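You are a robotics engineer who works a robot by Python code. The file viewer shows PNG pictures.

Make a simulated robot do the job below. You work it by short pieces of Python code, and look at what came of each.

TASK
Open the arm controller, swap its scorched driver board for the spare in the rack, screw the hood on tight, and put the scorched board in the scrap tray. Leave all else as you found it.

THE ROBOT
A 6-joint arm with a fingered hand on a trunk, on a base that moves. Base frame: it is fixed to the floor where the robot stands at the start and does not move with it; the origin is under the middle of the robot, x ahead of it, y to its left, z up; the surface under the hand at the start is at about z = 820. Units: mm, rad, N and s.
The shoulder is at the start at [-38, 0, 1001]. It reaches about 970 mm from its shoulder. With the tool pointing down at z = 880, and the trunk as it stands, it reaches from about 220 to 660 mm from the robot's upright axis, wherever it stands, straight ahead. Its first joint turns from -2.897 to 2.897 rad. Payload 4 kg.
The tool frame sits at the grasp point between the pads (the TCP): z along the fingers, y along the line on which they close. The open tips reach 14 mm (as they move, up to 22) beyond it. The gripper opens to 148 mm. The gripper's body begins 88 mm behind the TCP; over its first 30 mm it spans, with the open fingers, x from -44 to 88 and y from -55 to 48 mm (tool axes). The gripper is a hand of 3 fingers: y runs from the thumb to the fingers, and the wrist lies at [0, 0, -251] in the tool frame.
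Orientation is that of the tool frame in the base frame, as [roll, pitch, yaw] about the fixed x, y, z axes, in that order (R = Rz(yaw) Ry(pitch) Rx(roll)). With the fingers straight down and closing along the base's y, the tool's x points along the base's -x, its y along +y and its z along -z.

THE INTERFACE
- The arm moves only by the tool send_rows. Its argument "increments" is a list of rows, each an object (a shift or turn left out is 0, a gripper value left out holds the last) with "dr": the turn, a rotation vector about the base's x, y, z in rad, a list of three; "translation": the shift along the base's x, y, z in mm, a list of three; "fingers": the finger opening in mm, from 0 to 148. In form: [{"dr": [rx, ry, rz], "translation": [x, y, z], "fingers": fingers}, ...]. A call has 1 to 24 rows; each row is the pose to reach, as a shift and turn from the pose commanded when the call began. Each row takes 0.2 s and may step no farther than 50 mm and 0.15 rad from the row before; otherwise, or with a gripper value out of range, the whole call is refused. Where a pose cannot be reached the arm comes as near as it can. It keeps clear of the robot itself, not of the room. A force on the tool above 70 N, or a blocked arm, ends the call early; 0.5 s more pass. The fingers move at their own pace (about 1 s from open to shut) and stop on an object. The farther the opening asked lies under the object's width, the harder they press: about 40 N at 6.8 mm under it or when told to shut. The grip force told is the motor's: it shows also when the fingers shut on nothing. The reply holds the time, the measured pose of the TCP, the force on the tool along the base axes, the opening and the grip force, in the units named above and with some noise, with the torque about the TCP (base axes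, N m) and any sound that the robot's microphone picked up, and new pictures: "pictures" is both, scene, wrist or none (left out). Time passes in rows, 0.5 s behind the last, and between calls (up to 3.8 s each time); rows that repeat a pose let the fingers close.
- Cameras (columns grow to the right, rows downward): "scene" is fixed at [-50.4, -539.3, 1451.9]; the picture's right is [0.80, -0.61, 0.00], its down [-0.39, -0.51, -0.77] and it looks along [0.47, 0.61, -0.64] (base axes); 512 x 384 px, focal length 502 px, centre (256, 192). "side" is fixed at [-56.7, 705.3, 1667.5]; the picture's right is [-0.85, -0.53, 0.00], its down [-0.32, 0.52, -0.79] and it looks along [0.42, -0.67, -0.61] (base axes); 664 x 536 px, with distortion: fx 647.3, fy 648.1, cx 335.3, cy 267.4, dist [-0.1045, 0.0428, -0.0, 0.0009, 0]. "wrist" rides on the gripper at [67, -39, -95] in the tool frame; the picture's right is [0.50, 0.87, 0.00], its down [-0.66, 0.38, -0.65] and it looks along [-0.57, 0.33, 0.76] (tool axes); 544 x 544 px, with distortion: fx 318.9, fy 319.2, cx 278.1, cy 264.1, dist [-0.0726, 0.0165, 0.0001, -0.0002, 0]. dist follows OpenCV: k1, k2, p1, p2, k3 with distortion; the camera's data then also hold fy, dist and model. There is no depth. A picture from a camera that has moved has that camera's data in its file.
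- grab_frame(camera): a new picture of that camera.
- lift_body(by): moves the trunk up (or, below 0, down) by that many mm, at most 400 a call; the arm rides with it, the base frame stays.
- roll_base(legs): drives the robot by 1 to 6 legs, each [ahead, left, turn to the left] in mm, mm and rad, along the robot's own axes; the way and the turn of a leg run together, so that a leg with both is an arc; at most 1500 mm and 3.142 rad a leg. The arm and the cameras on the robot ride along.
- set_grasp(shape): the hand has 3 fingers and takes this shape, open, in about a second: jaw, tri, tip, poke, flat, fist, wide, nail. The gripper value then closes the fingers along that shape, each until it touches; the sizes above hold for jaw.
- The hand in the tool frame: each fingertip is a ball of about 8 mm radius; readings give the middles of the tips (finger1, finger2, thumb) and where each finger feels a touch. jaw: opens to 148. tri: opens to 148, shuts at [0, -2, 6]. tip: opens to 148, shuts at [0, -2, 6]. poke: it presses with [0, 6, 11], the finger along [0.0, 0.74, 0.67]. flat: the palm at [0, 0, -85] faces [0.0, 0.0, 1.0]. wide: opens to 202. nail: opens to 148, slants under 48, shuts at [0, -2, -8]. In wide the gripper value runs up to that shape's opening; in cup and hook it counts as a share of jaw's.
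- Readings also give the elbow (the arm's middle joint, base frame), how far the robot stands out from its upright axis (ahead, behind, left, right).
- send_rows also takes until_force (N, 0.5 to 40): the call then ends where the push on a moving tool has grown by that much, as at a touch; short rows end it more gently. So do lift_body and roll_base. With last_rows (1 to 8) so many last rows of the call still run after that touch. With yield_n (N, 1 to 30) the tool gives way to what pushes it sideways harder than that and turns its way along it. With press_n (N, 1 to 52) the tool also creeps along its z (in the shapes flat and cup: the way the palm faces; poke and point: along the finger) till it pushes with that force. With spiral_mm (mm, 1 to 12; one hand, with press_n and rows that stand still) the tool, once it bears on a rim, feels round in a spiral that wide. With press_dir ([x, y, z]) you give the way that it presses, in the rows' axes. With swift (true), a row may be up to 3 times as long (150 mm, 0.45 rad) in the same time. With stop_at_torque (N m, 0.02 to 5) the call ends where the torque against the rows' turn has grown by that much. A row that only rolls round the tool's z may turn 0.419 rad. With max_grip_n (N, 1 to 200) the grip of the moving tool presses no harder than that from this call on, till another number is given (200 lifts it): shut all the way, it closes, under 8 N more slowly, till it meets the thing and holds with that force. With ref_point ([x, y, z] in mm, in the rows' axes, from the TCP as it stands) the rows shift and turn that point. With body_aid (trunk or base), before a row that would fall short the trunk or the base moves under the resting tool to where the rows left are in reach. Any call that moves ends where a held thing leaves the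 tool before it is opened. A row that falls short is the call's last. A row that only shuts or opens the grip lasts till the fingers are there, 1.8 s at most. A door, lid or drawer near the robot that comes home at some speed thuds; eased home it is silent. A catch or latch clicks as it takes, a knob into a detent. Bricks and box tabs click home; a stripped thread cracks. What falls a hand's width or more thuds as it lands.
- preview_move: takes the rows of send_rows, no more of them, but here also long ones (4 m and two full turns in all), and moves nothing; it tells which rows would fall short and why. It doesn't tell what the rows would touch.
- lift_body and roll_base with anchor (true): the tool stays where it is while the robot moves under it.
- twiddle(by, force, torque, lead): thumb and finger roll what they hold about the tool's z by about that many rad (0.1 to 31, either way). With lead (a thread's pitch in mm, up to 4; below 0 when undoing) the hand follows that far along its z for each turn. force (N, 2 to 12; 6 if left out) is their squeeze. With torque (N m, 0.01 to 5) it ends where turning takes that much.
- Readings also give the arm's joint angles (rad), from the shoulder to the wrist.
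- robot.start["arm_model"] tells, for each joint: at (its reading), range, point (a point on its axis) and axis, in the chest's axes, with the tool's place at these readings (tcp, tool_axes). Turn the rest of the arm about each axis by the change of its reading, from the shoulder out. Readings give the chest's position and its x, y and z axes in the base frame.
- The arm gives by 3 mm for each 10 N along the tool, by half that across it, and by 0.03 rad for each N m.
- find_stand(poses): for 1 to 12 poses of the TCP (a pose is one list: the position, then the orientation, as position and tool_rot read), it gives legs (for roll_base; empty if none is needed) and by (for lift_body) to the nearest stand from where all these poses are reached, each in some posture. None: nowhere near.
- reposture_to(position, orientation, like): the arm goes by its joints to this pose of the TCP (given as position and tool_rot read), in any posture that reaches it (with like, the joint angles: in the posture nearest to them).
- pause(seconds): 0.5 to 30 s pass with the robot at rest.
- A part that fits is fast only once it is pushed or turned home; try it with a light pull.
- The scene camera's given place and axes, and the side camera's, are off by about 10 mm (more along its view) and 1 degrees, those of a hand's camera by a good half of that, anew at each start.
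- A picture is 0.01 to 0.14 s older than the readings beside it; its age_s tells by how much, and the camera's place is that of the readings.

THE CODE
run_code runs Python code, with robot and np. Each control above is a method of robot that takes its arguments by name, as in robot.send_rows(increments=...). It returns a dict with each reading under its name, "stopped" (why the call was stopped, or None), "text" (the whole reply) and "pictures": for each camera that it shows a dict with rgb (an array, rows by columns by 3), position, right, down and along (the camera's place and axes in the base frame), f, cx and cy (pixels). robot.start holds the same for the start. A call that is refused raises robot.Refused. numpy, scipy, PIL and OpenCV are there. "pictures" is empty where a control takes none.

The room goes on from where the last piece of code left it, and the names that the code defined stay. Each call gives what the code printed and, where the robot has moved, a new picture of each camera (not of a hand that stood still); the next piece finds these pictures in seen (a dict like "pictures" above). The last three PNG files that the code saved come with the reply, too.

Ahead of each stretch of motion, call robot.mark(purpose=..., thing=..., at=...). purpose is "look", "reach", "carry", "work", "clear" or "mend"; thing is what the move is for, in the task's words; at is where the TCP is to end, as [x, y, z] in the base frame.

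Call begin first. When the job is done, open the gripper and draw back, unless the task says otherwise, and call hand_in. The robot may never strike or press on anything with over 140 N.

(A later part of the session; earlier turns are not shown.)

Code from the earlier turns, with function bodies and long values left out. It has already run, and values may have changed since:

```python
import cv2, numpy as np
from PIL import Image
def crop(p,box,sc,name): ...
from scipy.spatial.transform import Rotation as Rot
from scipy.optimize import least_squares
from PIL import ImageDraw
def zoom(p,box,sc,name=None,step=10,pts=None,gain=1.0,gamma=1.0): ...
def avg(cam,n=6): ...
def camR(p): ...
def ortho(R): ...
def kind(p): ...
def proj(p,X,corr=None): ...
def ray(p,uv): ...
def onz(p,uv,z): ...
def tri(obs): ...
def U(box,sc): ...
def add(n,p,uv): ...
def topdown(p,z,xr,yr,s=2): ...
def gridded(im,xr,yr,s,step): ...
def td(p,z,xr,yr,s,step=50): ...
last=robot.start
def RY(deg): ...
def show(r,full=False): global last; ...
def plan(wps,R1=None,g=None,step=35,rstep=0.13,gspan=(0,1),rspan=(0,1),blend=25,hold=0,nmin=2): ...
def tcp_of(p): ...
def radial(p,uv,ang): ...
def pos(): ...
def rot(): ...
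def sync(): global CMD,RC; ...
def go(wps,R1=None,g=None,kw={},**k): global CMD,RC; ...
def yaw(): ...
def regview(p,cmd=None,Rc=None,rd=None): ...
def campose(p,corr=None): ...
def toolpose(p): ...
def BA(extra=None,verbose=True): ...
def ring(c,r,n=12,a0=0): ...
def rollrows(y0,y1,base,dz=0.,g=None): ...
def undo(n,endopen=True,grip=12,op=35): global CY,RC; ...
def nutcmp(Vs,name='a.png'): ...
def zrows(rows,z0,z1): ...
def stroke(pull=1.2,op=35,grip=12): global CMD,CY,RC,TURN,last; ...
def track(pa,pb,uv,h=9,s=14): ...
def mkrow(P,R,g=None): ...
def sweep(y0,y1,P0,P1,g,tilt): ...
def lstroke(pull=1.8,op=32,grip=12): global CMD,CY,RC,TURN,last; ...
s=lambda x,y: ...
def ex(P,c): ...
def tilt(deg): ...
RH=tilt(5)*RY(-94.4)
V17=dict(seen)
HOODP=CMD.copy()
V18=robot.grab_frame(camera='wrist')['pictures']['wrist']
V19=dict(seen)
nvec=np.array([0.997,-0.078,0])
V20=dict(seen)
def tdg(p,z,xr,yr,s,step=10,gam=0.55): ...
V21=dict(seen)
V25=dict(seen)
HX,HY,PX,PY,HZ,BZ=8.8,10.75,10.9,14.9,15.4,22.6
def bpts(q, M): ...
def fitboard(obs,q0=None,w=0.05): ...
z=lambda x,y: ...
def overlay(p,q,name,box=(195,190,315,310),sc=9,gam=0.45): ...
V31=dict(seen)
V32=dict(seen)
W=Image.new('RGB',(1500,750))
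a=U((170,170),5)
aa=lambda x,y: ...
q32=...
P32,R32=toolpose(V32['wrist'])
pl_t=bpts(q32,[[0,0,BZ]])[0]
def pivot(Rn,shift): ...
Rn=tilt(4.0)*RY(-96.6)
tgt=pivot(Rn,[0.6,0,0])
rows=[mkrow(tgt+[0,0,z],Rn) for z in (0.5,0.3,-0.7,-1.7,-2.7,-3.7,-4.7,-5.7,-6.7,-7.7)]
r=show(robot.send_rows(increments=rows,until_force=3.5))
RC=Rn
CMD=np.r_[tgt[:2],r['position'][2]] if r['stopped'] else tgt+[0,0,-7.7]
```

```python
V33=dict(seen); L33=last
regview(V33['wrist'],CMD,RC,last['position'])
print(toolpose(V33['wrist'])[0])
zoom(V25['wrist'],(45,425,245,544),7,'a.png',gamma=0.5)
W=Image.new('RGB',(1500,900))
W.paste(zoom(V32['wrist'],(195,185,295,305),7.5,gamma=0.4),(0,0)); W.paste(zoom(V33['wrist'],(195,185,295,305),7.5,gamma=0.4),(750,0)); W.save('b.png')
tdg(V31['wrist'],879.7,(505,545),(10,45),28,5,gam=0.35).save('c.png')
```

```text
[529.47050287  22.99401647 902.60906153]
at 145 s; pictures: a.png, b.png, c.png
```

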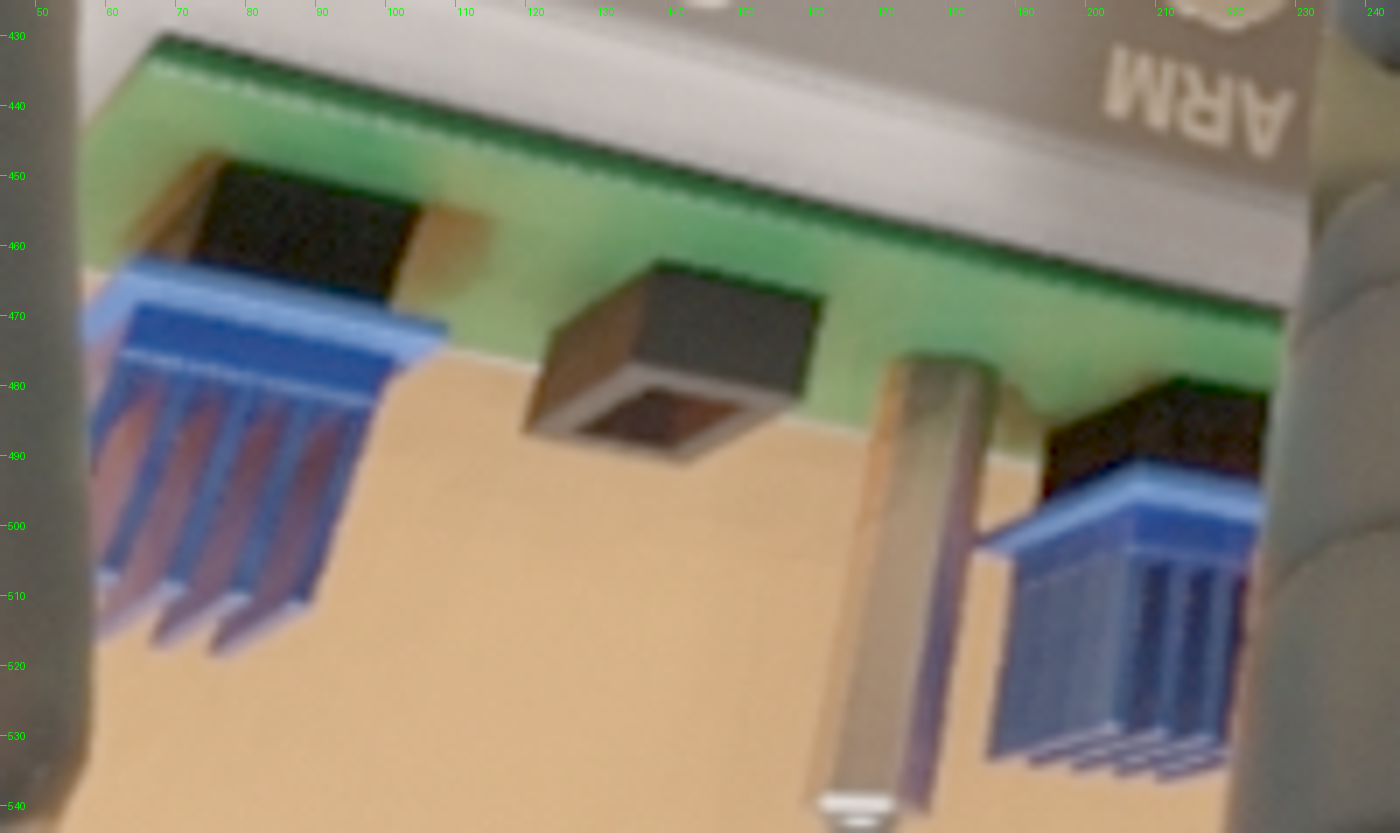

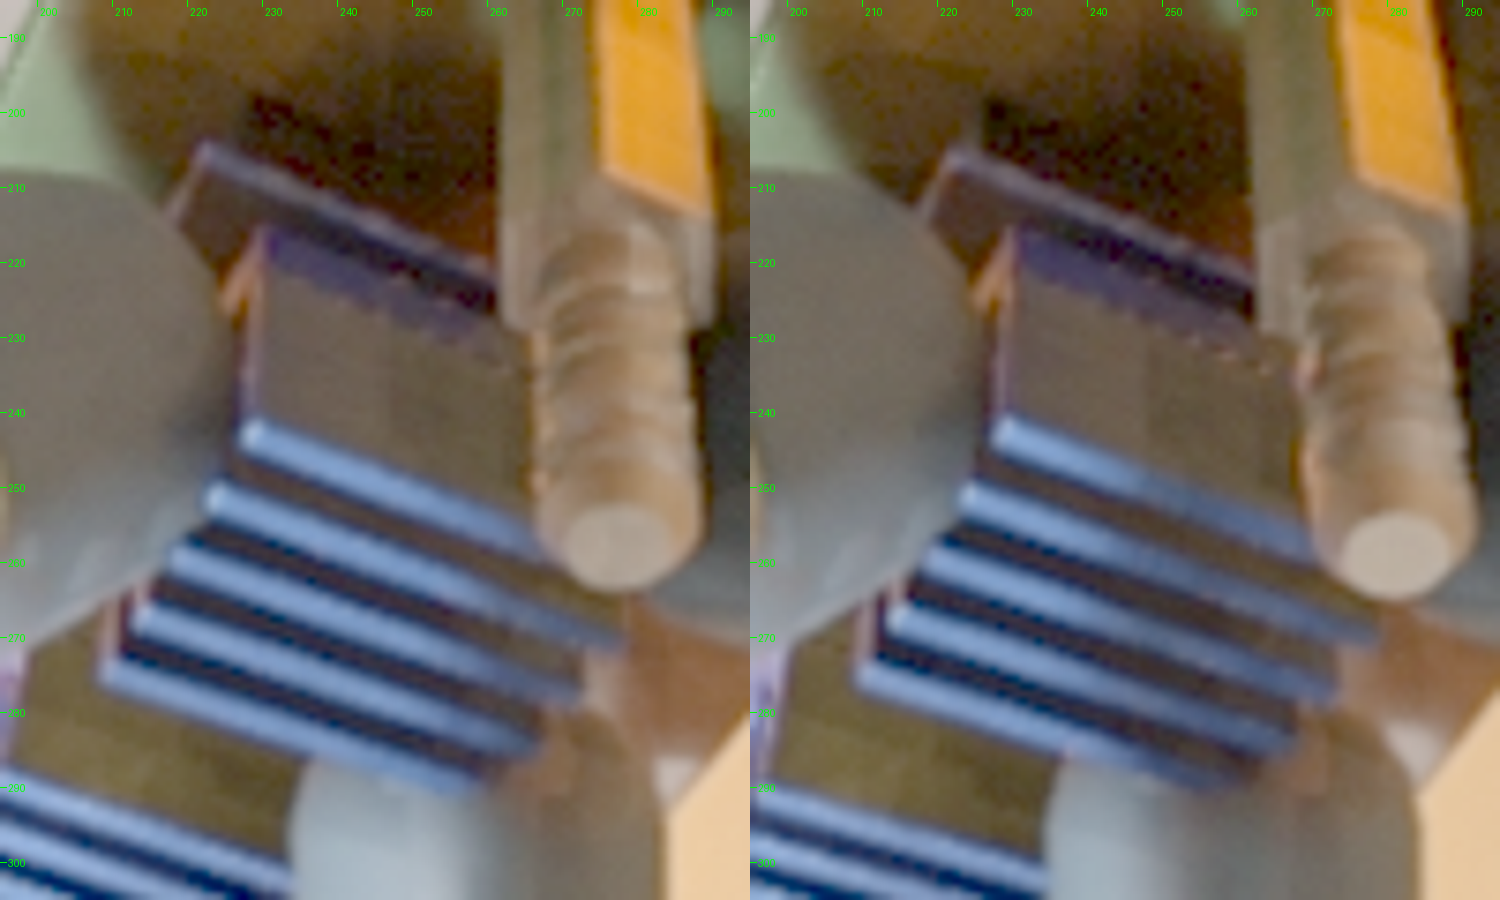

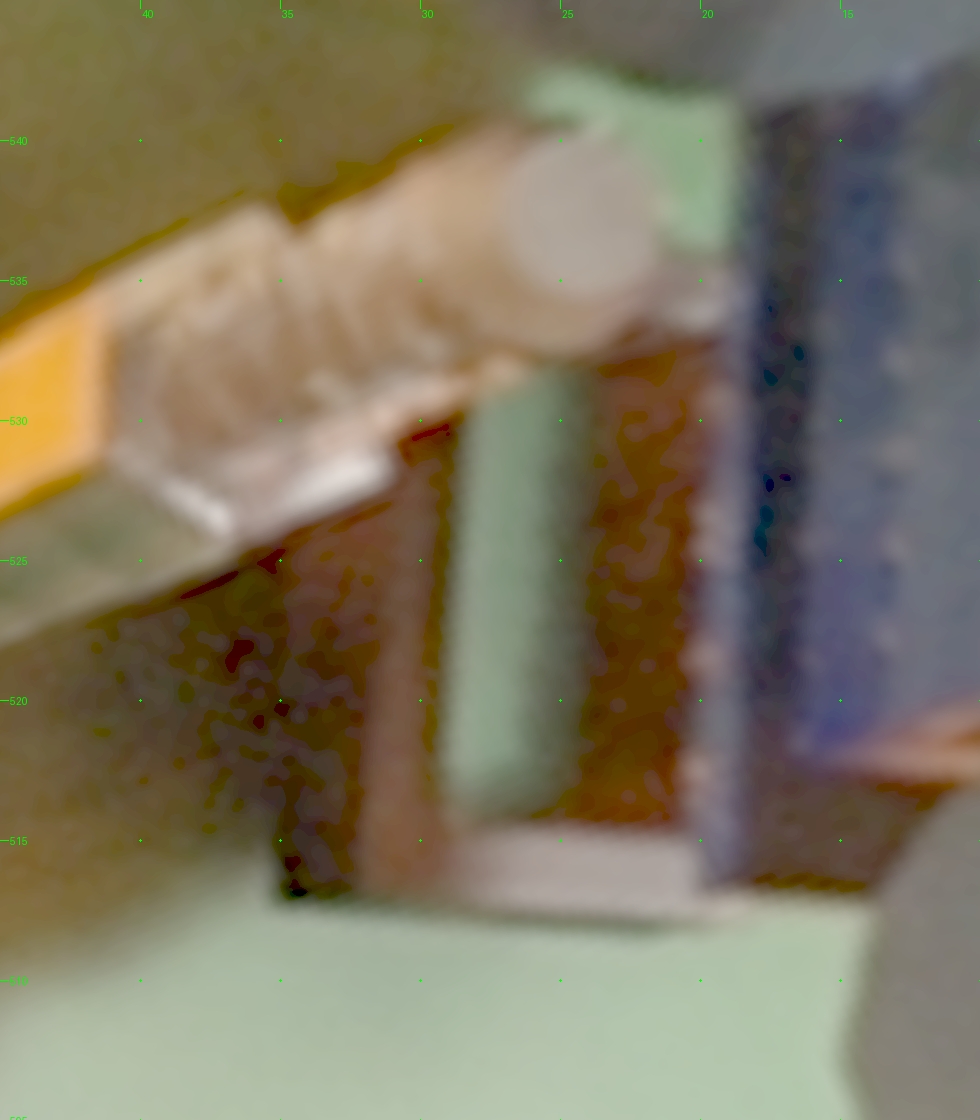

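```python
a25=U((45,425),7); a31=U((185,165),10); a33=lambda x,y:np.array([195+(x-750)/7.5,185+y/7.5]); a19=U((165,130),7.5); a20=U((180,180),5)
def Fm(c,yw,M):
    return np.array([c[0],c[1],0])+Rot.from_euler('z',yw).apply(np.array(M,float))
views=[V25['wrist'],V31['wrist'],V33['wrist'],V20['wrist'],V19['wrist']]
dv0=[v['prior'].copy() for v in views]
def unpack(x): return dict(zip(['cx','cy','yw','zt','zb','ol','ow','il','iw','sy','sz','ht','p4'],x[:13]))
def resid(x):
    g=unpack(x); r=[]
    for i,v in enumerate(views):
        v['dv']=dv0[i]+x[13+6*i:19+6*i]; r+=list(x[13+6*i:19+6*i]/np.array([.7,.7,.7,.002,.002,.002]))
    c=(g['cx'],g['cy']); yw=g['yw']; ol,ow,il,iw,zt,zb,ht,p4=[g[k] for k in('ol','ow','il','iw','zt','zb','ht','p4')]
    def ob(v,M,uv,s=0.5): r.extend((proj(v,Fm(c,yw,M))-uv)/s)
    v=views[0]
    for M,q in [((-ol,-ow,zt),(632,364)),((-ol,ow,zt),(805,398)),((ol,ow,zt),(686,463)),((ol,-ow,zt),(524,431)),((-il,-iw,zt),(643,386)),((-il,iw,zt),(747,405)),((il,iw,zt),(673,448)),((il,-iw,zt),(572,430)),((-ol,-ow,zb),(657,258)),((-ol,ow,zb),(826,296)),
                ((-HY,-p4+HX,ht),(313,604)),((HY,-p4+HX,ht),(217,658)),((-HY,2*g['sy']-HX,ht),(1112,722)),((HY,2*g['sy']-HX,ht),(987,758))]: ob(v,M,a25(*q))
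    v=views[1]
    for M,q in [((-ol,ow,zt),(472,170)),((-il,iw,zt),(499,242)),((-ol,ow,zb),(488,104)),((0,g['sy'],g['sz']),(890,512)),((-HY,-p4-8.1,ht),(31,1137)),((HY,-p4-8.1,ht),(452,1291))]: ob(v,M,a31(*q))
    v=views[2]
    for M,q in [((-ol,ow,zb),(986,95)),((0,g['sy'],g['sz']),(1395,556))]: ob(v,M,a33(*q))
    for M,q in B33: ob(v,M(g),q)
    v=views[3]
    for M,q in [((0,g['sy'],g['sz']),(437,414)),((-HY,8.1,ht),(186,268)),((-HY,0,ht),(138,354)),((-HY,-8.1,ht),(93,431)),((HY,0,ht),(414,465)),((HY,-8.1,ht),(364,538)),((-PY,PX,ht-HZ),(193,105)),((-HY,-p4+8.1,ht),(20,564)),((HY,-p4+8.1,ht),(271,651)),((HY,-p4-8.1,ht),(192,764))]: ob(v,M,a20(*q))
    v=views[4]
    for M,q in [((0,g['sy'],g['sz']),(763,632)),((HY,-8.1,ht),(667,890)),((HY,-4.05,ht),(701,843)),((HY,0,ht),(736,792)),((-HY,-4.05,ht),(351,686)),((HY,-p4+8.1,ht),(549,1061)),((HY,-p4-8.1,ht),(441,1224)),((-HY,-p4-8.1,ht),(128,1104)),((-PY,PX,ht-HZ),(441,314))]: ob(v,M,a19(*q))
    return np.array(r)
# neighbour corners in V33
zoom(V33['wrist'],(170,70,370,340),5,'a.png',gamma=0.5)
B33=[]
x0=np.r_[524.7,23.7,-0.078,879.7,871,11.6,7,9,4,23,919,896.7,32,np.zeros(30)]
R=least_squares(resid,x0,loss='soft_l1'); g=unpack(R.x); print({k:round(v,2) for k,v in g.items()},np.degrees(g['yw'])); print(R.x[13:].reshape(-1,6)[:,:3].round(2)); print((R.fun[30:]*0.5).round(1))
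```

```text
{'cx': np.float64(524.6), 'cy': np.float64(23.64), 'yw': np.float64(-0.07), 'zt': np.float64(879.39), 'zb': np.float64(872.05), 'ol': np.float64(11.66), 'ow': np.float64(6.9), 'il': np.float64(8.6), 'iw': np.float64(4.27), 'sy': np.float64(23.0), 'sz': np.float64(920.5), 'ht': np.float64(896.56), 'p4': np.float64(32.02)} -4.026679553033333
[[-0.02  0.31  0.32]
 [ 0.27 -0.49  0.05]
 [-0.08  0.44 -0.74]
 [ 0.15 -0.17 -0.04]
 [-0.33 -0.08  0.22]]
[-0.4  0.1 -0.3  0.3  0.2 -0.1 -0.1  0.   0.7 -0.7  1.1 -0.3 -0.3  0.1 -0.5 -0.1  0.1  0.  -0.1  0.  -0.2  0.3  1.3 -0.3  0.1  0.1 -0.1  0.3 -0.2
  0.2  0.8  0.8 -0.2 -0.5 -0.  -0.1  0.5 -0.1 -0.6  0.1  0.   0.1 -0.  -0.2 -0.1  0.2  0.3  0.2  0.4 -0.2  0.7 -0.2 -0.2  0.6 -0.5 -0.3 -3.  -2.1
  0.2  0.   0.1  1.1 -0.  -0.2  0.1  0.   0.   0.1 -0.1 -0.  -0.3  0.2  0.7 -0.1 -0.1  0.6 -0.  -0.1  0.4 -0.  -0.9 -0.7]
at 145 s; pictures: a.png
```

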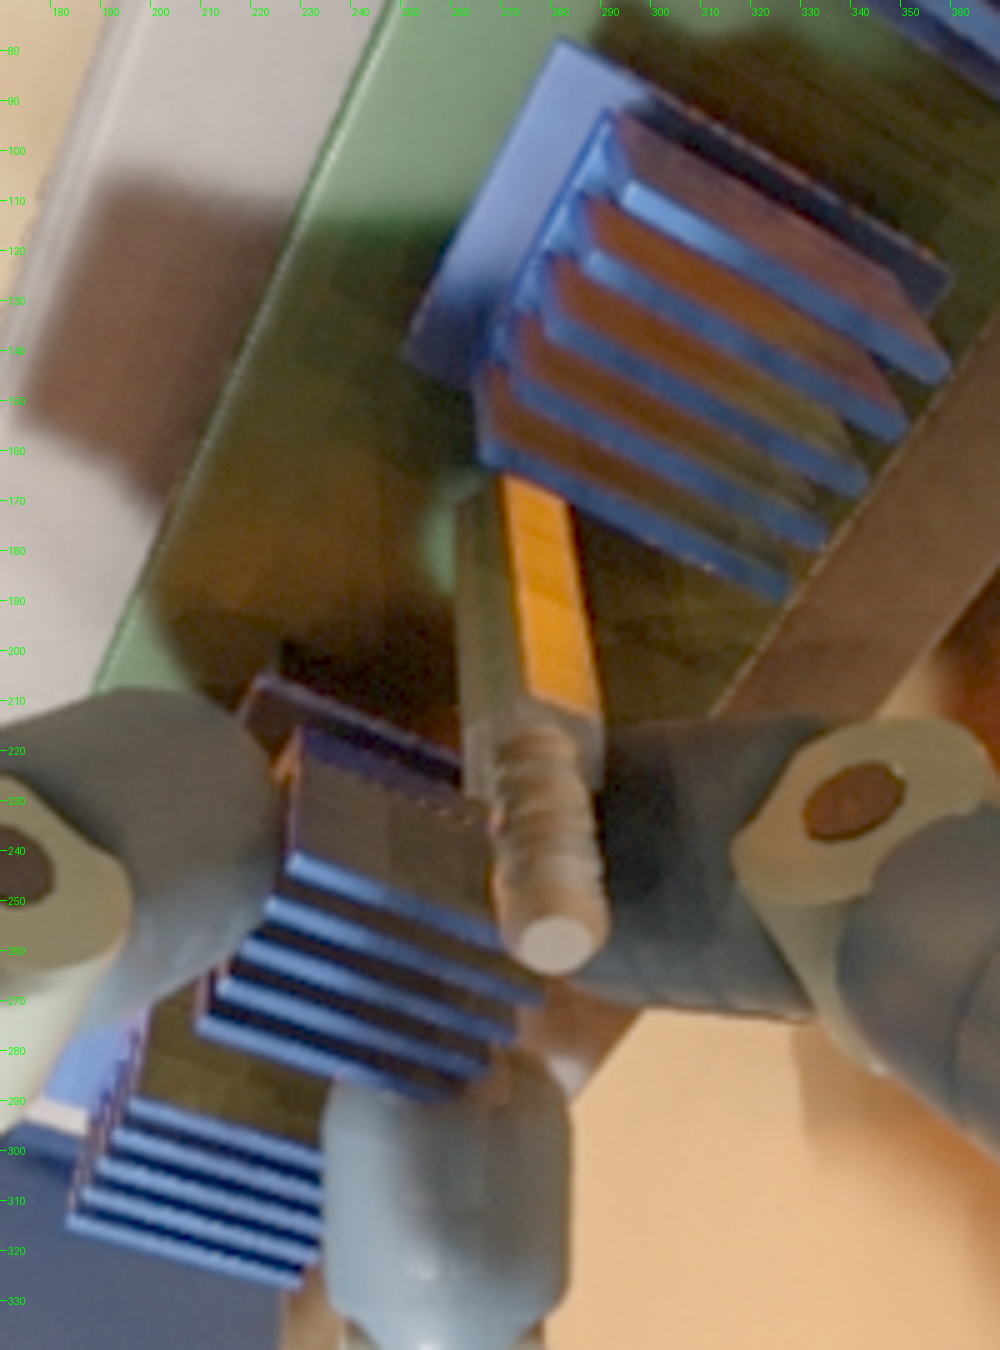

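```python
b=U((170,70),5)
B33=[(lambda g:(-HY,-g['p4']-8.1,g['ht']),b(66,1220)),(lambda g:(HY,-g['p4']-8.1,g['ht']),b(301,1282)),(lambda g:(-HY,-g['p4']+8.1,g['ht']),b(129,1104)),
     (lambda g:(-HY,2*g['sy']+8.1,g['ht']),b(624,192)),(lambda g:(HY,2*g['sy']+8.1,g['ht']),b(945,376)),(lambda g:(HY,2*g['sy']-8.1,g['ht']),b(787,595)),(lambda g:(-HY,2*g['sy']-8.1,g['ht']),b(482,452)),(lambda g:(HY,2*g['sy'],g['ht']),b(863,490)),
     (lambda g:(-PY,2*g['sy']+PX,g['ht']-HZ),b(561,38)),(lambda g:(PY,2*g['sy']+PX,g['ht']-HZ),b(955,273))]
R=least_squares(resid,R.x,loss='soft_l1'); g=unpack(R.x); resid(R.x); print({k:round(float(v),2) for k,v in g.items()},np.degrees(g['yw'])); print(R.x[13:].reshape(-1,6)[:,:3].round(2)); print((R.fun[30:]*0.5).round(1))
obs=[((-PY,PX,-HZ),a33(952,158)),((-HY,HX,-HZ),a33(1015,228)),((-HY,8.1,0),a33(995,430)),((-HY,4.05,0),a33(961,494)),((-HY,0,0),a33(925,556)),((-HY,-4.05,0),a33(890,617)),((-HY,-8.1,0),a33(856,676)),((HY,4.05,0),a33(1381,634)),((HY,0,0),a33(1339,694)),((HY,-4.05,0),a33(1301,745))]
for D in (5.0,5.6,6.2):
    def f(q):
        Rq=Rot.from_rotvec(q[3:]); X=Fm((g['cx'],g['cy']),g['yw'],q[:3]+Rq.apply([o[0] for o in obs]))
        return np.r_[((proj(V33['wrist'],X)-np.array([o[1] for o in obs]))/0.5).ravel(),(q[2]-g['ht']-D)/0.05]
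    s=least_squares(f,[0,0,902,0,0,0]); q=s.x
    print(D,'top',q[:3].round(2),'rot',np.degrees(q[3:]).round(1),'plug',(q[:3]+Rot.from_rotvec(q[3:]).apply([0,0,-BZ])).round(2),'res',np.abs(s.fun).max().round(1))
```

```text
{'cx': 524.53, 'cy': 23.6, 'yw': -0.07, 'zt': 879.47, 'zb': 872.18, 'ol': 11.71, 'ow': 6.88, 'il': 8.61, 'iw': 4.27, 'sy': 22.84, 'sz': 920.2, 'ht': 896.62, 'p4': 31.95} -4.20838213602374
[[ 0.38  0.44  0.31]
 [ 0.17 -0.56  0.01]
 [-0.2   0.5  -0.64]
 [ 0.06 -0.23 -0.05]
 [-0.43 -0.13  0.24]]
[-0.2  0.1 -0.2  0.3  0.1 -0.  -0.1  0.   0.8 -0.7  1.2 -0.3 -0.3  0.2 -0.5 -0.1  0.2  0.1  0.   0.1 -0.   0.3  1.3 -0.2 -0.2  0.1 -0.6  0.3 -0.2
  0.2  0.9  0.9 -0.2 -0.4  0.  -0.1  0.3 -0.2 -0.8  0.1  0.2  0.1 -0.1  0.   0.6  0.4 -0.2  0.2  0.4  0.2  0.4 -0.  -0.6 -0.3 -0.3  0.1  0.6 -0.7
 -0.5 -0.1 -0.2 -0.3 -0.   0.5 -0.1  0.1  0.5  0.3  0.5 -0.2  0.7 -0.2 -0.2  0.8 -0.5 -0.1 -2.8 -2.1  0.2 -0.1  0.1  1.1 -0.2 -0.2  0.1 -0.   0.
  0.2 -0.1  0.1 -0.2  0.3  0.7 -0.1 -0.1  0.5 -0.2 -0.2  0.3 -0.2 -0.8 -0.7]
5.0 top [  0.42   0.03 901.63] rot [-0.8  0.1  0.2] plug [  0.37  -0.27 879.03] res 2.2
5.6 top [  0.24   0.49 902.22] rot [-0.9  0.3  0. ] plug [  0.13   0.13 879.62] res 1.7
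6.2 top [  0.05   0.95 902.81] rot [-1.1  0.4 -0.1] plug [ -0.12   0.53 880.22] res 1.6
at 145 s; pictures: none, as the robot has not moved
```

```python
r=show(robot.send_rows(increments=[{'translation':[0,0,0]}]*4,press_n=11,spiral_mm=2,press_dir=[0,0,-1]),True)
```

```text
t: 161.9
position: [529.5, 23.2, 900.6]
tool_rot: [3.073, 0.0, 1.46]
force: [-0.4, 3.6, 5.4]
mean force: [-0.37, 0.33, 5.84]
wrist_torque: [-0.08, 0.03, 0.04]
finger_gap: 31.0
finger_force: 15.9
shape: tip
fingertips: [[13.5, 8.9, 3.2], [-14.1, 8.8, 2.6], [-0.6, -20.6, 4.0]]
touch: [[10.0, 6.9, 3.1], [-12.9, 7.4, 2.3], [-0.5, -15.5, 4.8]]
joint angles: [-0.047, 0.375, 0.0, 1.538, -0.021, 0.962, 0.171]
elbow: [199.1, 7.9, 1295.0]
joints allow a turn about the tool's z of: [2.793, -3.142]
the tool went since the first touch: [0.2, 0.2, -1.9]
trunk travel left (down, up): [-150.0, 167.0]
robot x, y, heading: [-0.7, 1.4, 0.005]
stands out: [573.0, 316.0, 358.0, 260.0]
chest position: [-67.7, 0.2, 1006.4]
chest axes: [[0.9807, 0.0001, -0.1957], [-0.0001, 1.0, -0.0003], [0.1957, 0.0003, 0.9807]]
at 162 s; pictures: scene, wrist, side
```

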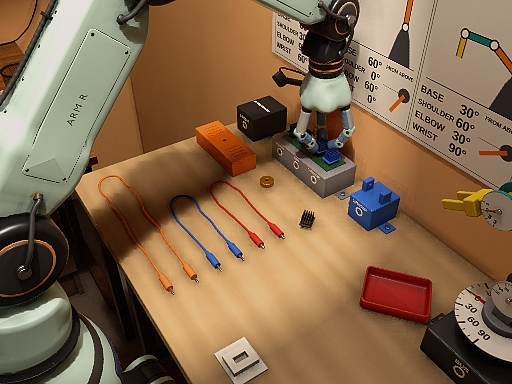

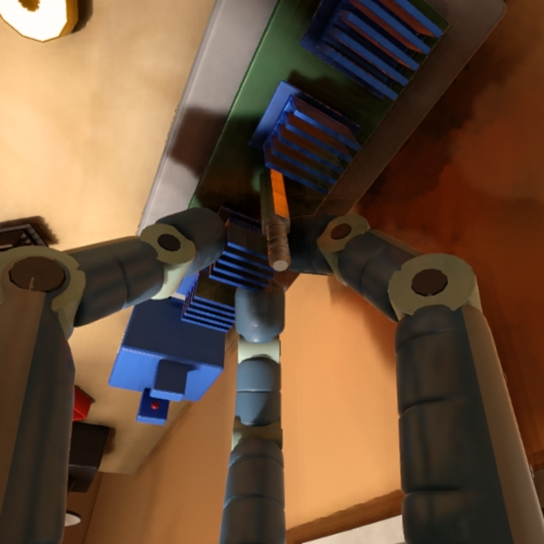

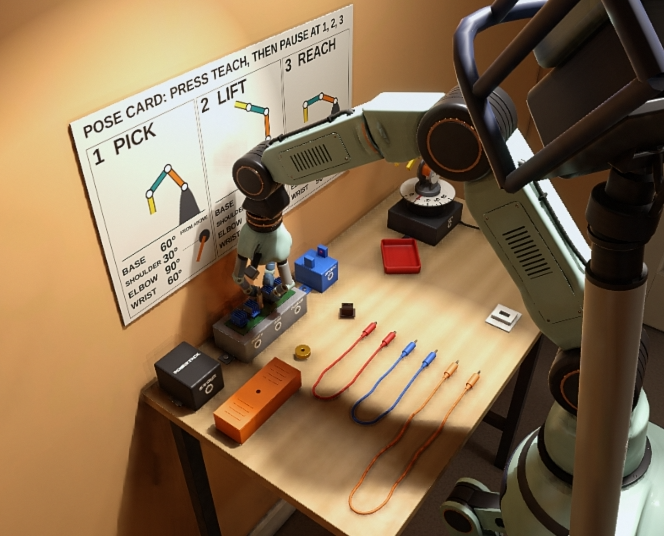

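```python
V34=dict(seen); L34=last; sync()
regview(V34['wrist'],None,None,last['position'])
def relpose(pa,pb,pts,s=10):
    uv=proj(pa,pts); T=[track(pa,pb,u_,h=6,s=s) for u_ in uv]
    ok=[i for i,t in enumerate(T) if t[1]>0.9]; tg=np.array([uv[i]+T[i][0] for i in ok]); d0=pb['dv'].copy()
    def f(x):
        pb['dv']=d0+x; return np.r_[((proj(pb,pts[ok])-tg)/0.3).ravel(),x/np.array([2,2,2,.003,.003,.003])]
    s_=least_squares(f,np.zeros(6),loss='soft_l1'); f(s_.x); print(len(ok),'res',np.abs(s_.fun[:-6]).max().round(1),'pose',toolpose(pb)[0].round(2),'was',toolpose(pa)[0].round(2))
cp=Fm((g['cx'],g['cy']),g['yw'],[m(g) for m,_ in B33]+[(0,g['sy'],g['sz']),(HY,2*g['sy']+32+8.1,g['ht']),(HY,2*g['sy']+32-8.1,g['ht']),(-PY,2*g['sy']+32-PX,g['ht']-HZ)])
relpose(V33['wrist'],V34['wrist'],cp)
W=Image.new('RGB',(1500,1050))
W.paste(zoom(V33['wrist'],(195,185,295,325),7.5,gamma=0.4),(0,0)); W.paste(zoom(V34['wrist'],(195,185,295,325),7.5,gamma=0.4),(750,0)); W.save('a.png')
W=Image.new('RGB',(1500,1000))
for i,V in enumerate((V33,V34,V21)):
    W.paste(zoom(V['scene'],(305,130,345,170),12.5,gamma=0.5),(500*i,0)); W.paste(zoom(V['side'],(248,272,288,312),12.5,gamma=0.5),(500*i,500))
W.save('b.png')
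for uv in [(229,243),(223,206),(211,275),(250,268)]: print(track(V33['wrist'],V34['wrist'],uv,h=5,s=5))
```

```text
9 res 38.8 pose [529.69  23.77 899.45] was [529.27  23.5  901.97]
(array([0.  , 1.25]), 1.0)
(array([-0.75,  1.5 ]), 0.88)
(array([-0.25,  1.5 ]), 0.99)
(array([-3.  ,  0.25]), 0.98)
at 162 s; pictures: a.png, b.png
```

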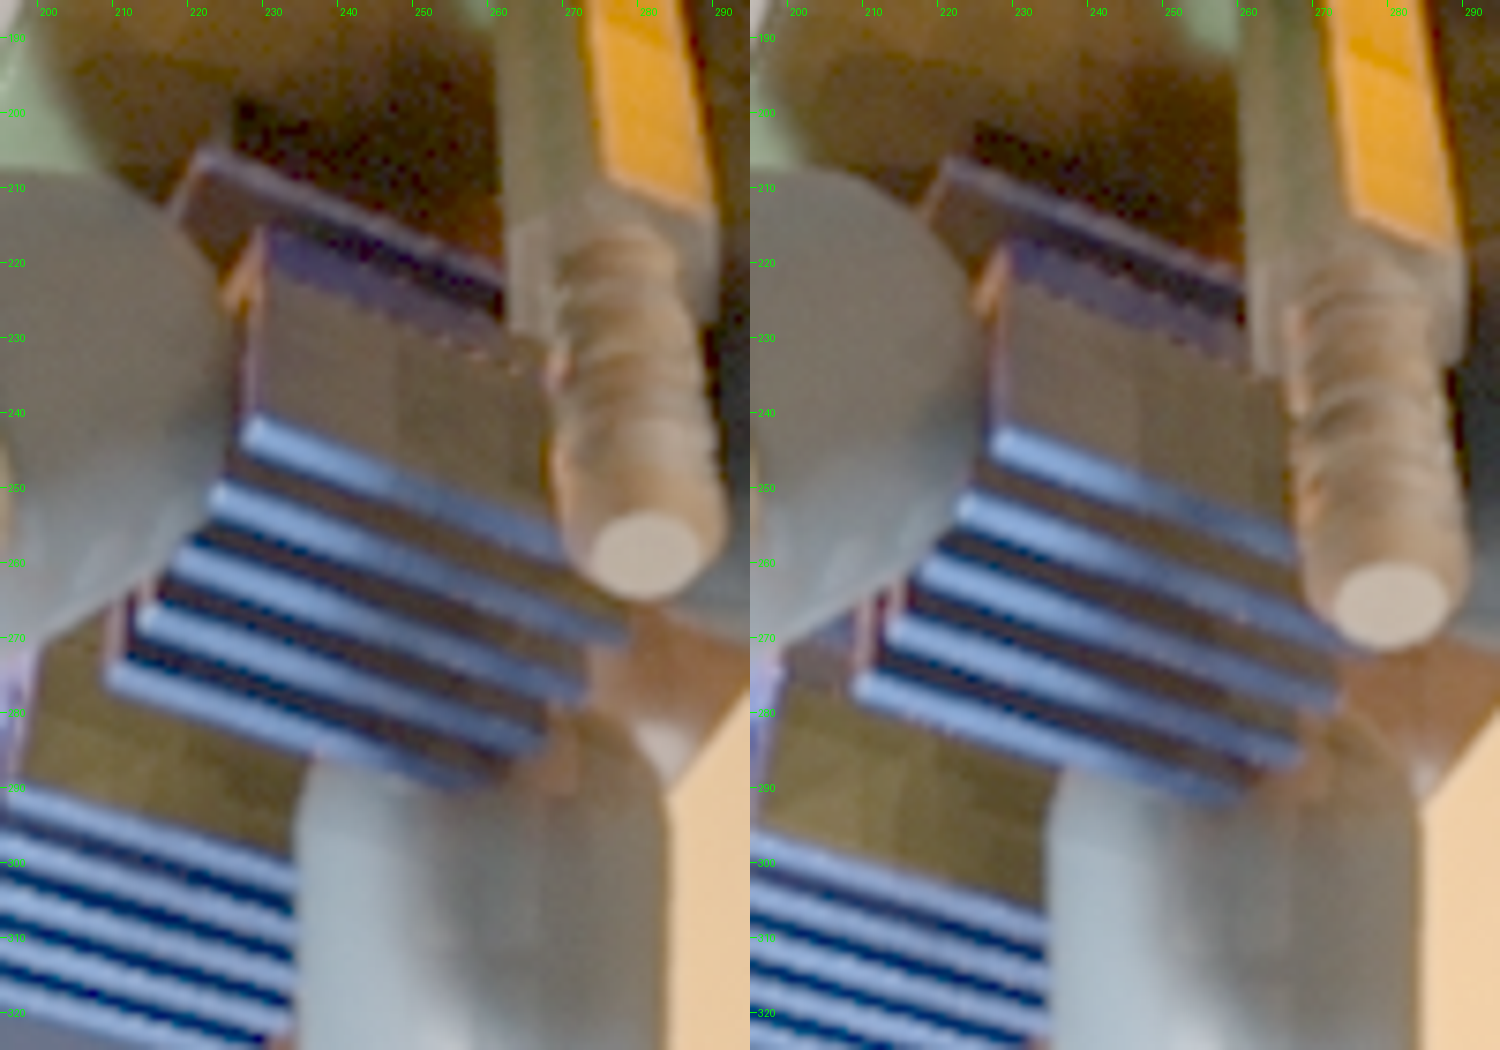

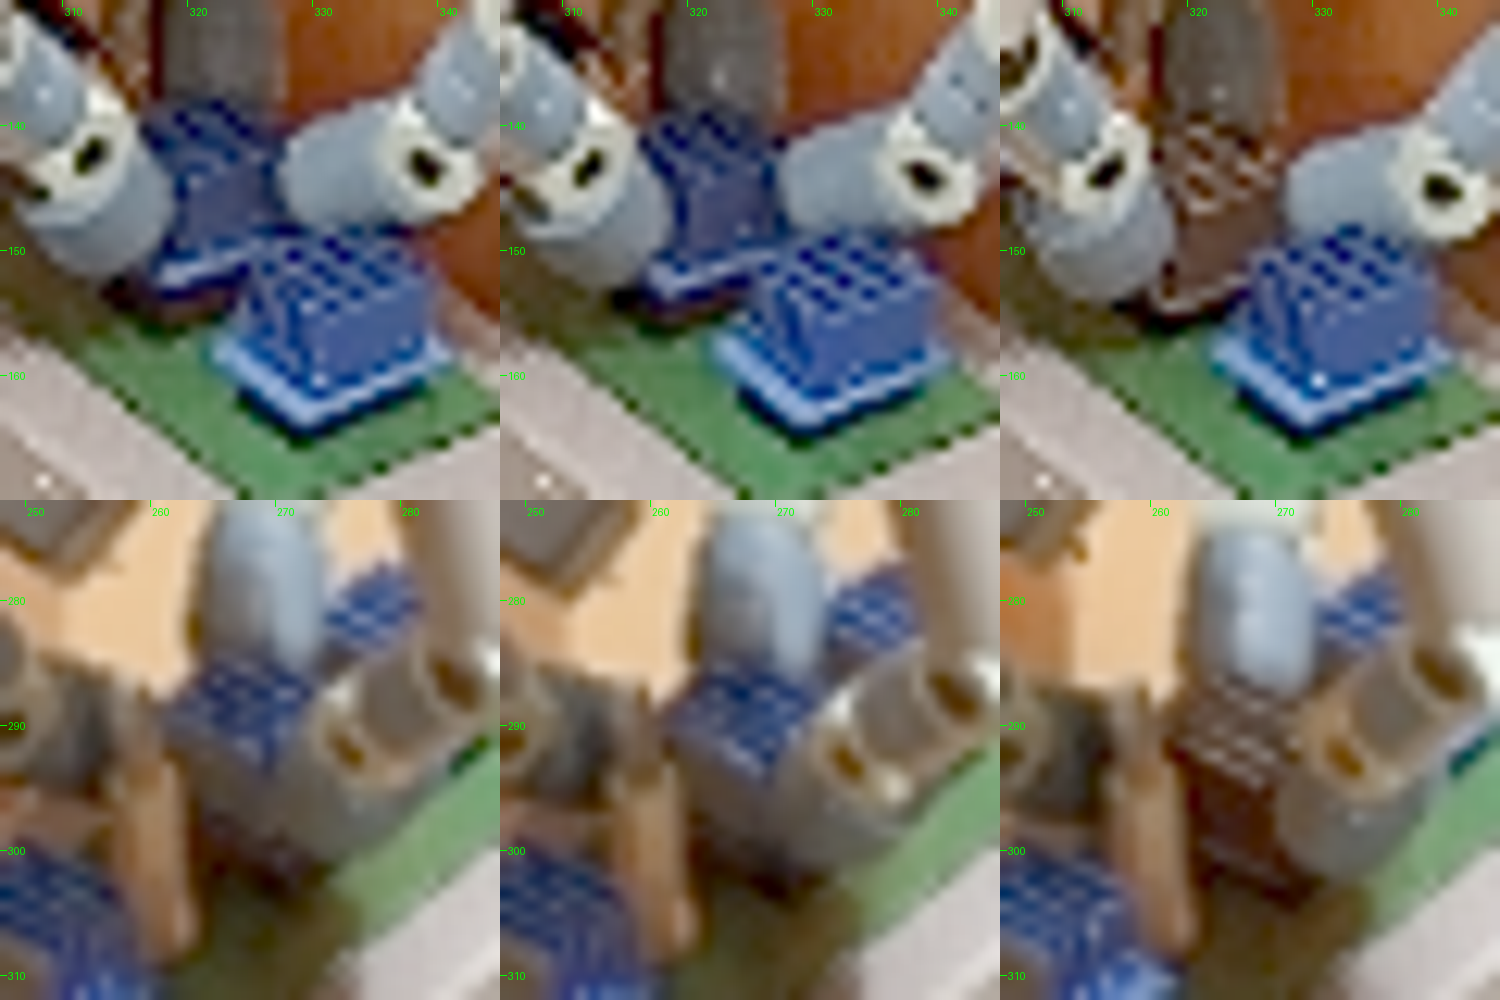

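```python
robot.mark(purpose='reach',thing="the spare driver board (top, to press it home)",at=[528,23.4,915])
CMD=np.array([529.5,23.3,898.0]); RC=tilt(4.0)*RY(-96.6)
PP=np.array([524.6,23.65,921.5])+3.3*nvec
rows=[mkrow(CMD+[0,0,1.5],RC),mkrow(CMD+[0,0,1.5],RC,40),mkrow(CMD+[0,0,8],RC,40),mkrow(CMD+[-0.3,0,17],tilt(2.5)*RY(-95.8),40),mkrow(PP+[0.3,0,0.5],tilt(0.7)*RY(-94.8),30),mkrow(PP,RY(-94.5),14),mkrow(PP,RY(-94.5),0)]
r=show(robot.send_rows(increments=rows,max_grip_n=10)); CMD=PP.copy(); RC=RY(-94.5)
```

```text
t 165.0 pos [528.9, 22.8, 921.2] rv [  0.   -0.  -94.6] F [-0.6, 0.1, -0.1] T [-0.01, 0.0, 0.0] gap 0.0 gf 10.0 stop None
    {'fingertips': [[5.8, 3.5, 7.2], [-6.2, 2.7, 6.8], [-0.5, -7.7, 5.8]], "joints allow a turn about the tool's z of": [2.793, -3.142]}
at 165 s; pictures: scene, wrist, side
```

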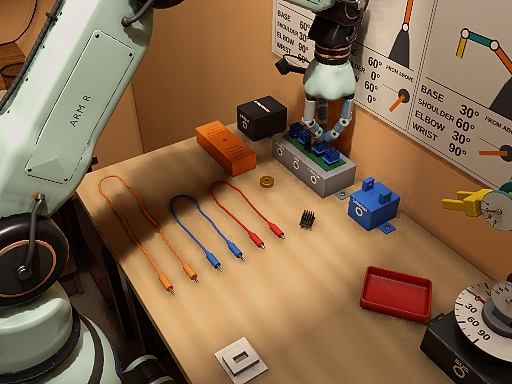

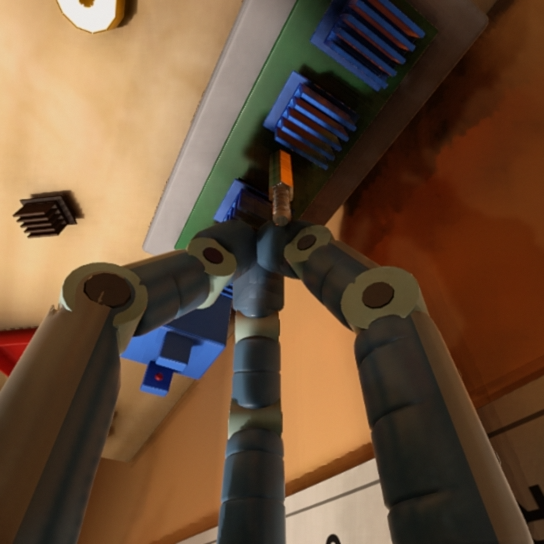

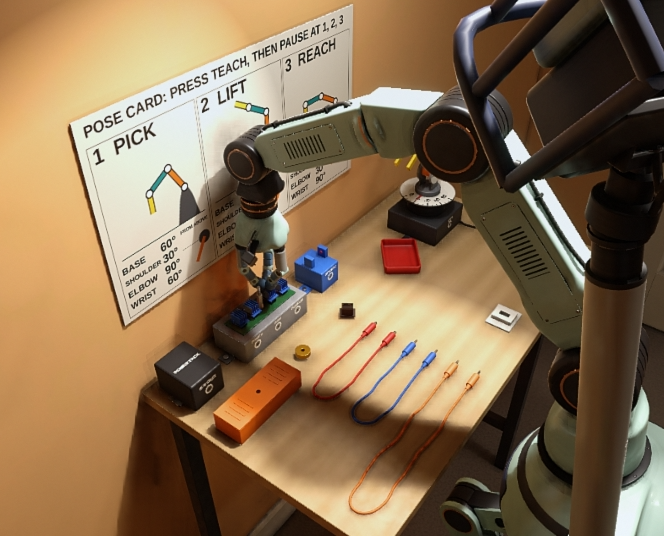

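```python
V35=dict(seen); L35=last
regview(V35['wrist'],CMD,RC,last['position'])
def boardlines(p,dz,k=0):
    yy={0:0,1:2*g['sy'],2:-g['p4']}[k]
    sq=lambda x,y,z:Fm((g['cx'],g['cy']),g['yw'],[(x,y+yy,z),(-x,y+yy,z),(-x,-y+yy,z),(x,-y+yy,z),(x,y+yy,z)])
    return [proj(p,sq(HY,HX,g['ht']+dz)),proj(p,sq(PY,PX,g['ht']+dz-HZ))]
def zl(p,box,sc,lines,gam=0.5):
    im=zoom(p,box,sc,gamma=gam); d=ImageDraw.Draw(im)
    for L,col in lines:
        for uv in L: d.line([tuple(x) for x in (uv-np.array(box[:2]))*sc],fill=col)
    return im
p=V35['wrist']
zl(p,(200,60,370,250),7,[(boardlines(p,0),(0,255,0)),(boardlines(p,0,1),(0,255,0)),(boardlines(p,3.5),(255,0,0))]).save('a.png')
W=Image.new('RGB',(1500,1000))
for i,V in enumerate((V34,V35,V17)):
    W.paste(zoom(V['scene'],(305,130,345,170),12.5,gamma=0.5),(500*i,0)); W.paste(zoom(V['side'],(248,272,288,312),12.5,gamma=0.5),(500*i,500))
W.save('b.png')
```

```text
at 165 s; pictures: a.png, b.png
```

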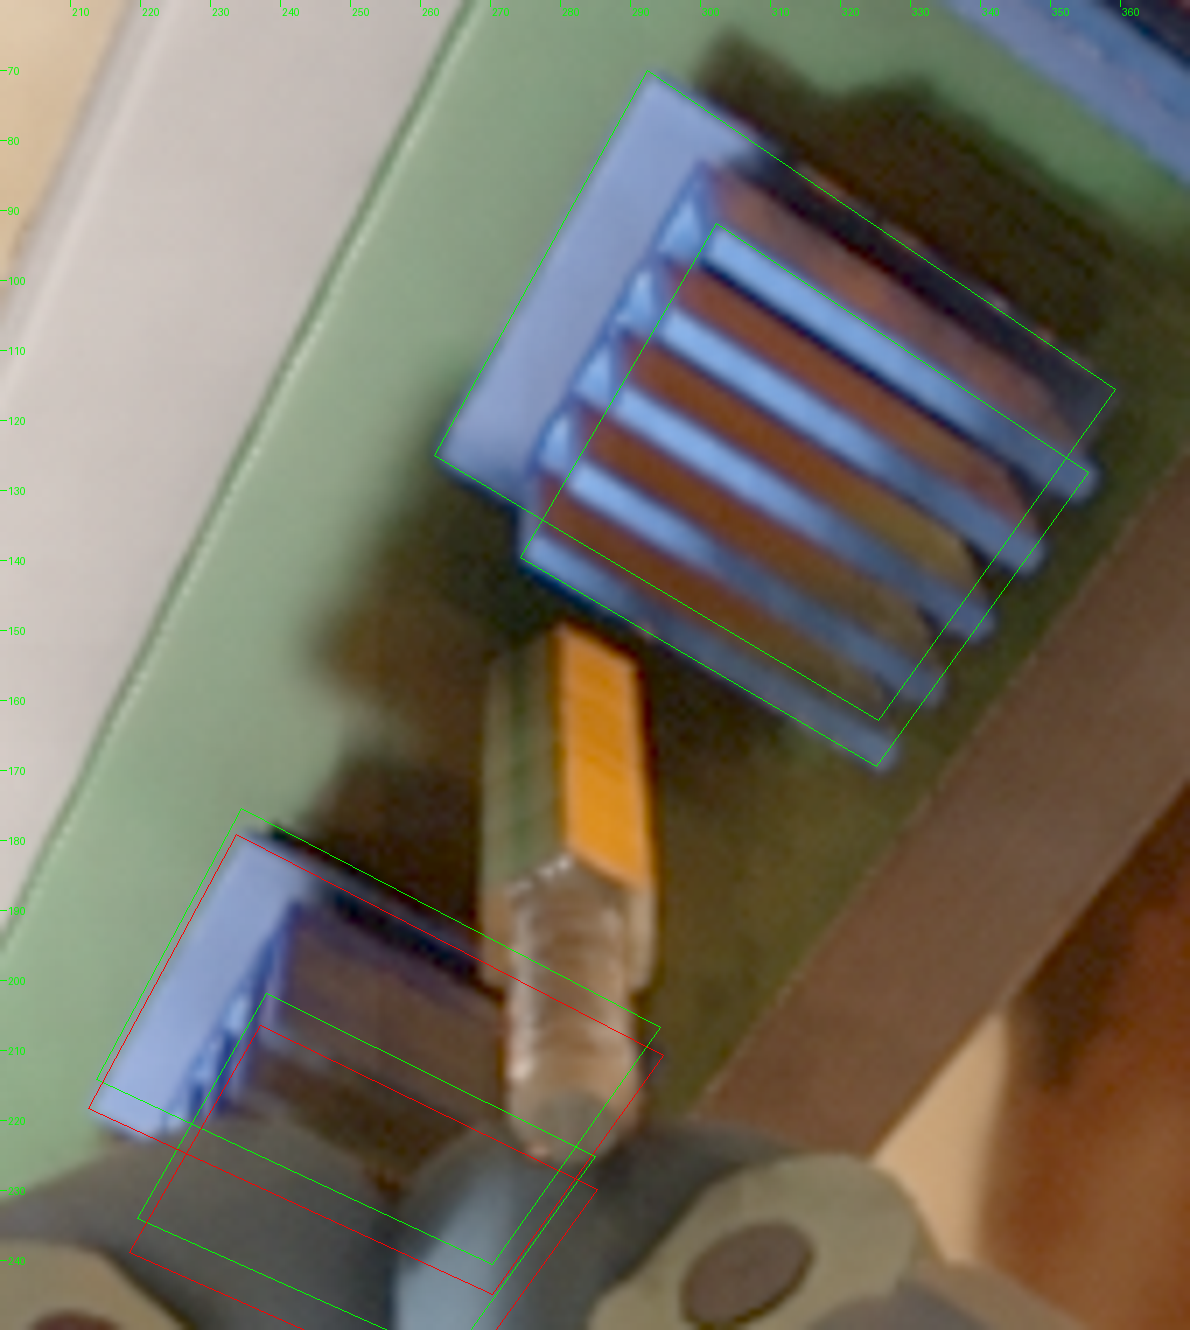

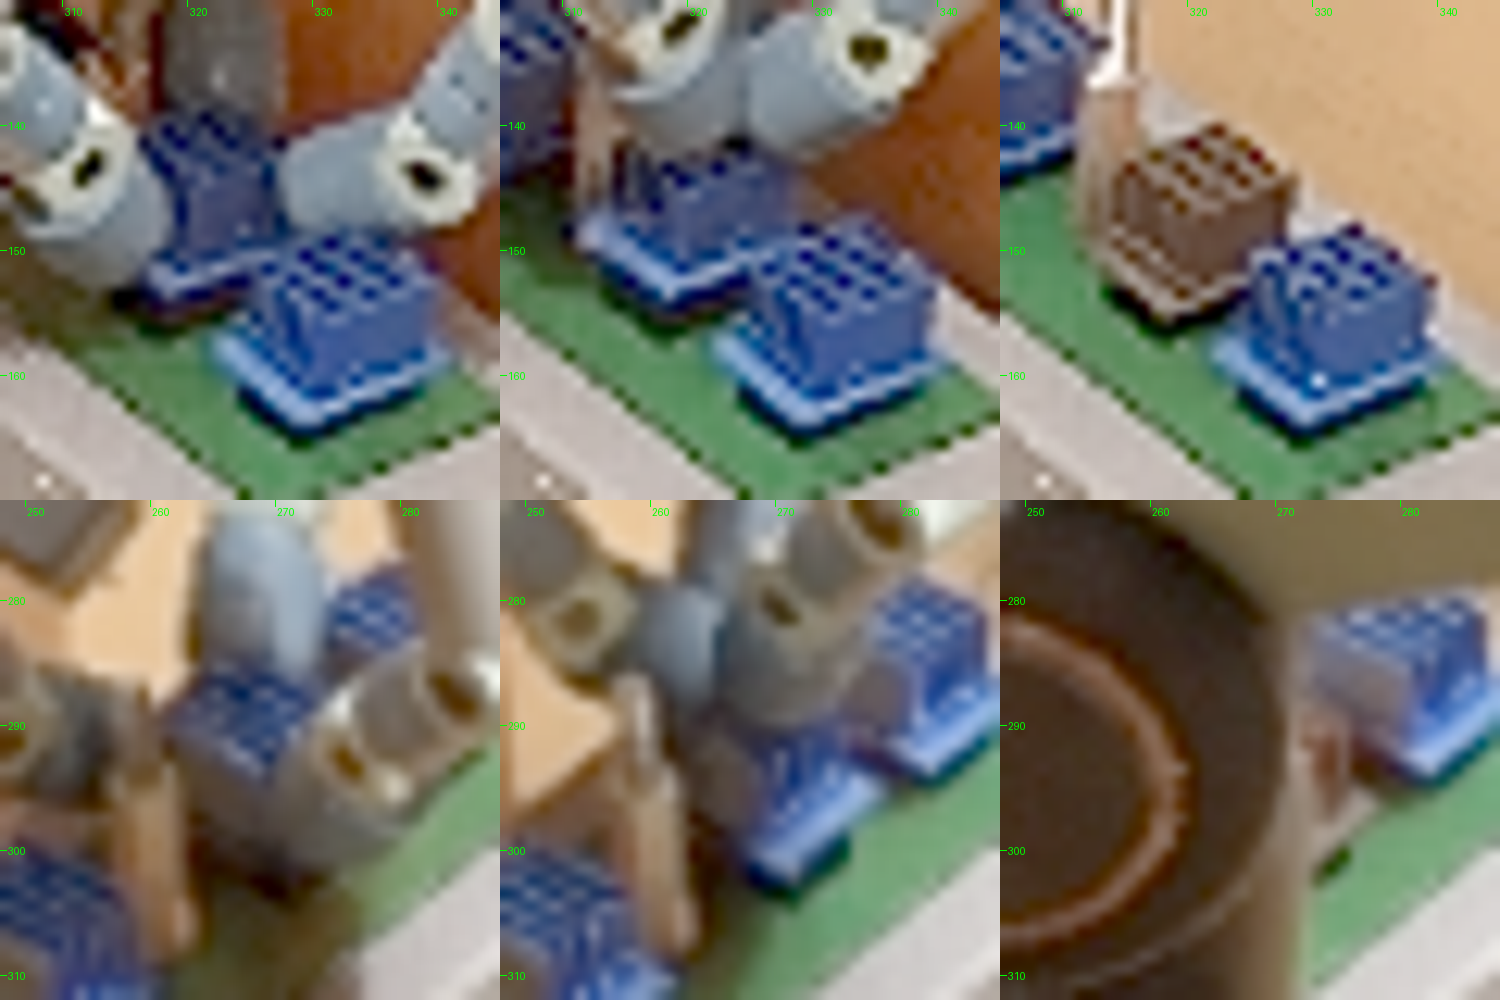

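```python
robot.mark(purpose='work',thing="the spare driver board (press home)",at=[527.9,23.4,912])
zs=[919,917.5]+list(np.arange(916.3,901,-1.2))
r=show(robot.send_rows(increments=[mkrow(np.r_[PP[:2],z],RC) for z in zs],until_force=18),True)
```

```text
t: 168.1
position: [529.4, 23.1, 913.8]
tool_rot: [3.132, 0.002, 1.492]
force: [-0.1, -0.2, 2.2]
wrist_torque: [-0.04, 0.01, 0.01]
finger_gap: 0.0
finger_force: 9.9
shape: tip
fingertips: [[5.8, 3.5, 7.2], [-5.1, 3.4, 7.3], [-0.5, -7.7, 5.8]]
joint angles: [-0.045, 0.396, 0.0, 1.456, -0.012, 1.084, 0.127]
elbow: [203.4, 8.5, 1289.7]
joints allow a turn about the tool's z of: [2.793, -3.142]
trunk travel left (down, up): [-150.0, 167.0]
robot x, y, heading: [-0.7, 1.4, 0.005]
stands out: [578.0, 316.0, 357.0, 260.0]
chest position: [-67.5, -0.1, 1006.4]
chest axes: [[0.9806, 0.0, -0.196], [0.0, 1.0, 0.0], [0.196, 0.0, 0.9806]]
heard: snap
stopped in row 13: the force on the tool changed by as much as was asked; the commanded pose now lies on the row's line, as far along as the tool got
at 168 s; pictures: scene, wrist, side
```

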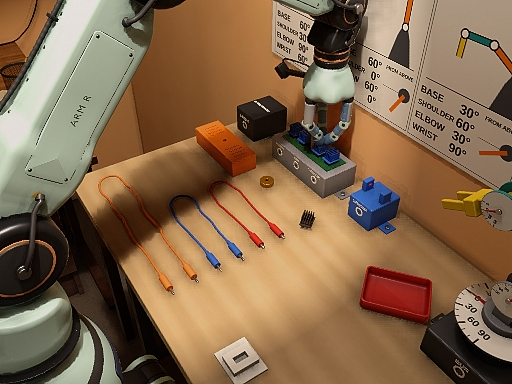

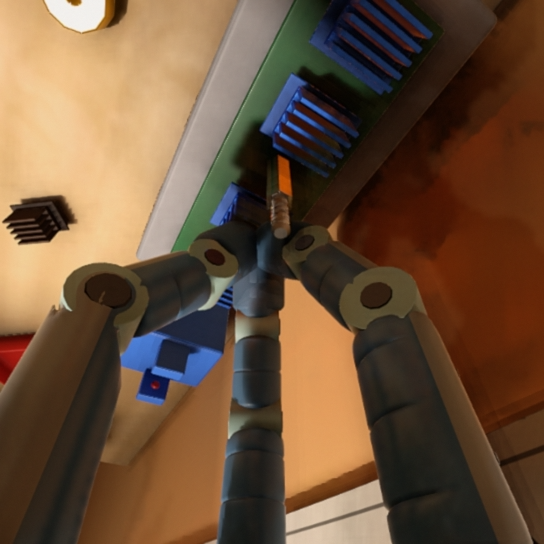

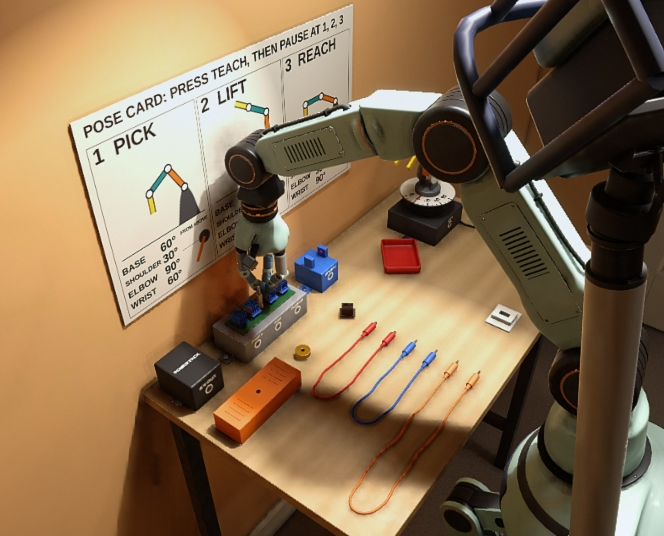

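```python
V36=dict(seen); L36=last
CMD=np.r_[PP[:2],912.9]
regview(V36['wrist'],CMD,RC,last['position'])
p=V36['wrist']
zl(p,(195,60,370,250),7,[(boardlines(p,0),(0,255,0)),(boardlines(p,0,1),(0,255,0)),(boardlines(p,3.5),(255,0,0))]).save('a.png')
W=Image.new('RGB',(1500,1000))
for i,V in enumerate((V35,V36,V17)):
    W.paste(zoom(V['scene'],(305,130,345,170),12.5,gamma=0.5),(500*i,0))
for i,p in enumerate((V36['side'],V36['scene'])): W.paste(tdg(p,856,(370,470),(105,285),4,10,0.8),(750*i,520))
W.save('b.png')
p=dict(V18); regview(p,HOODP,RH,[435,193.4,849.7]); V18r=p
tdg(p,856,(370,470),(105,285),8,10,0.8).save('c.png')
```

```text
at 168 s; pictures: a.png, b.png, c.png
```

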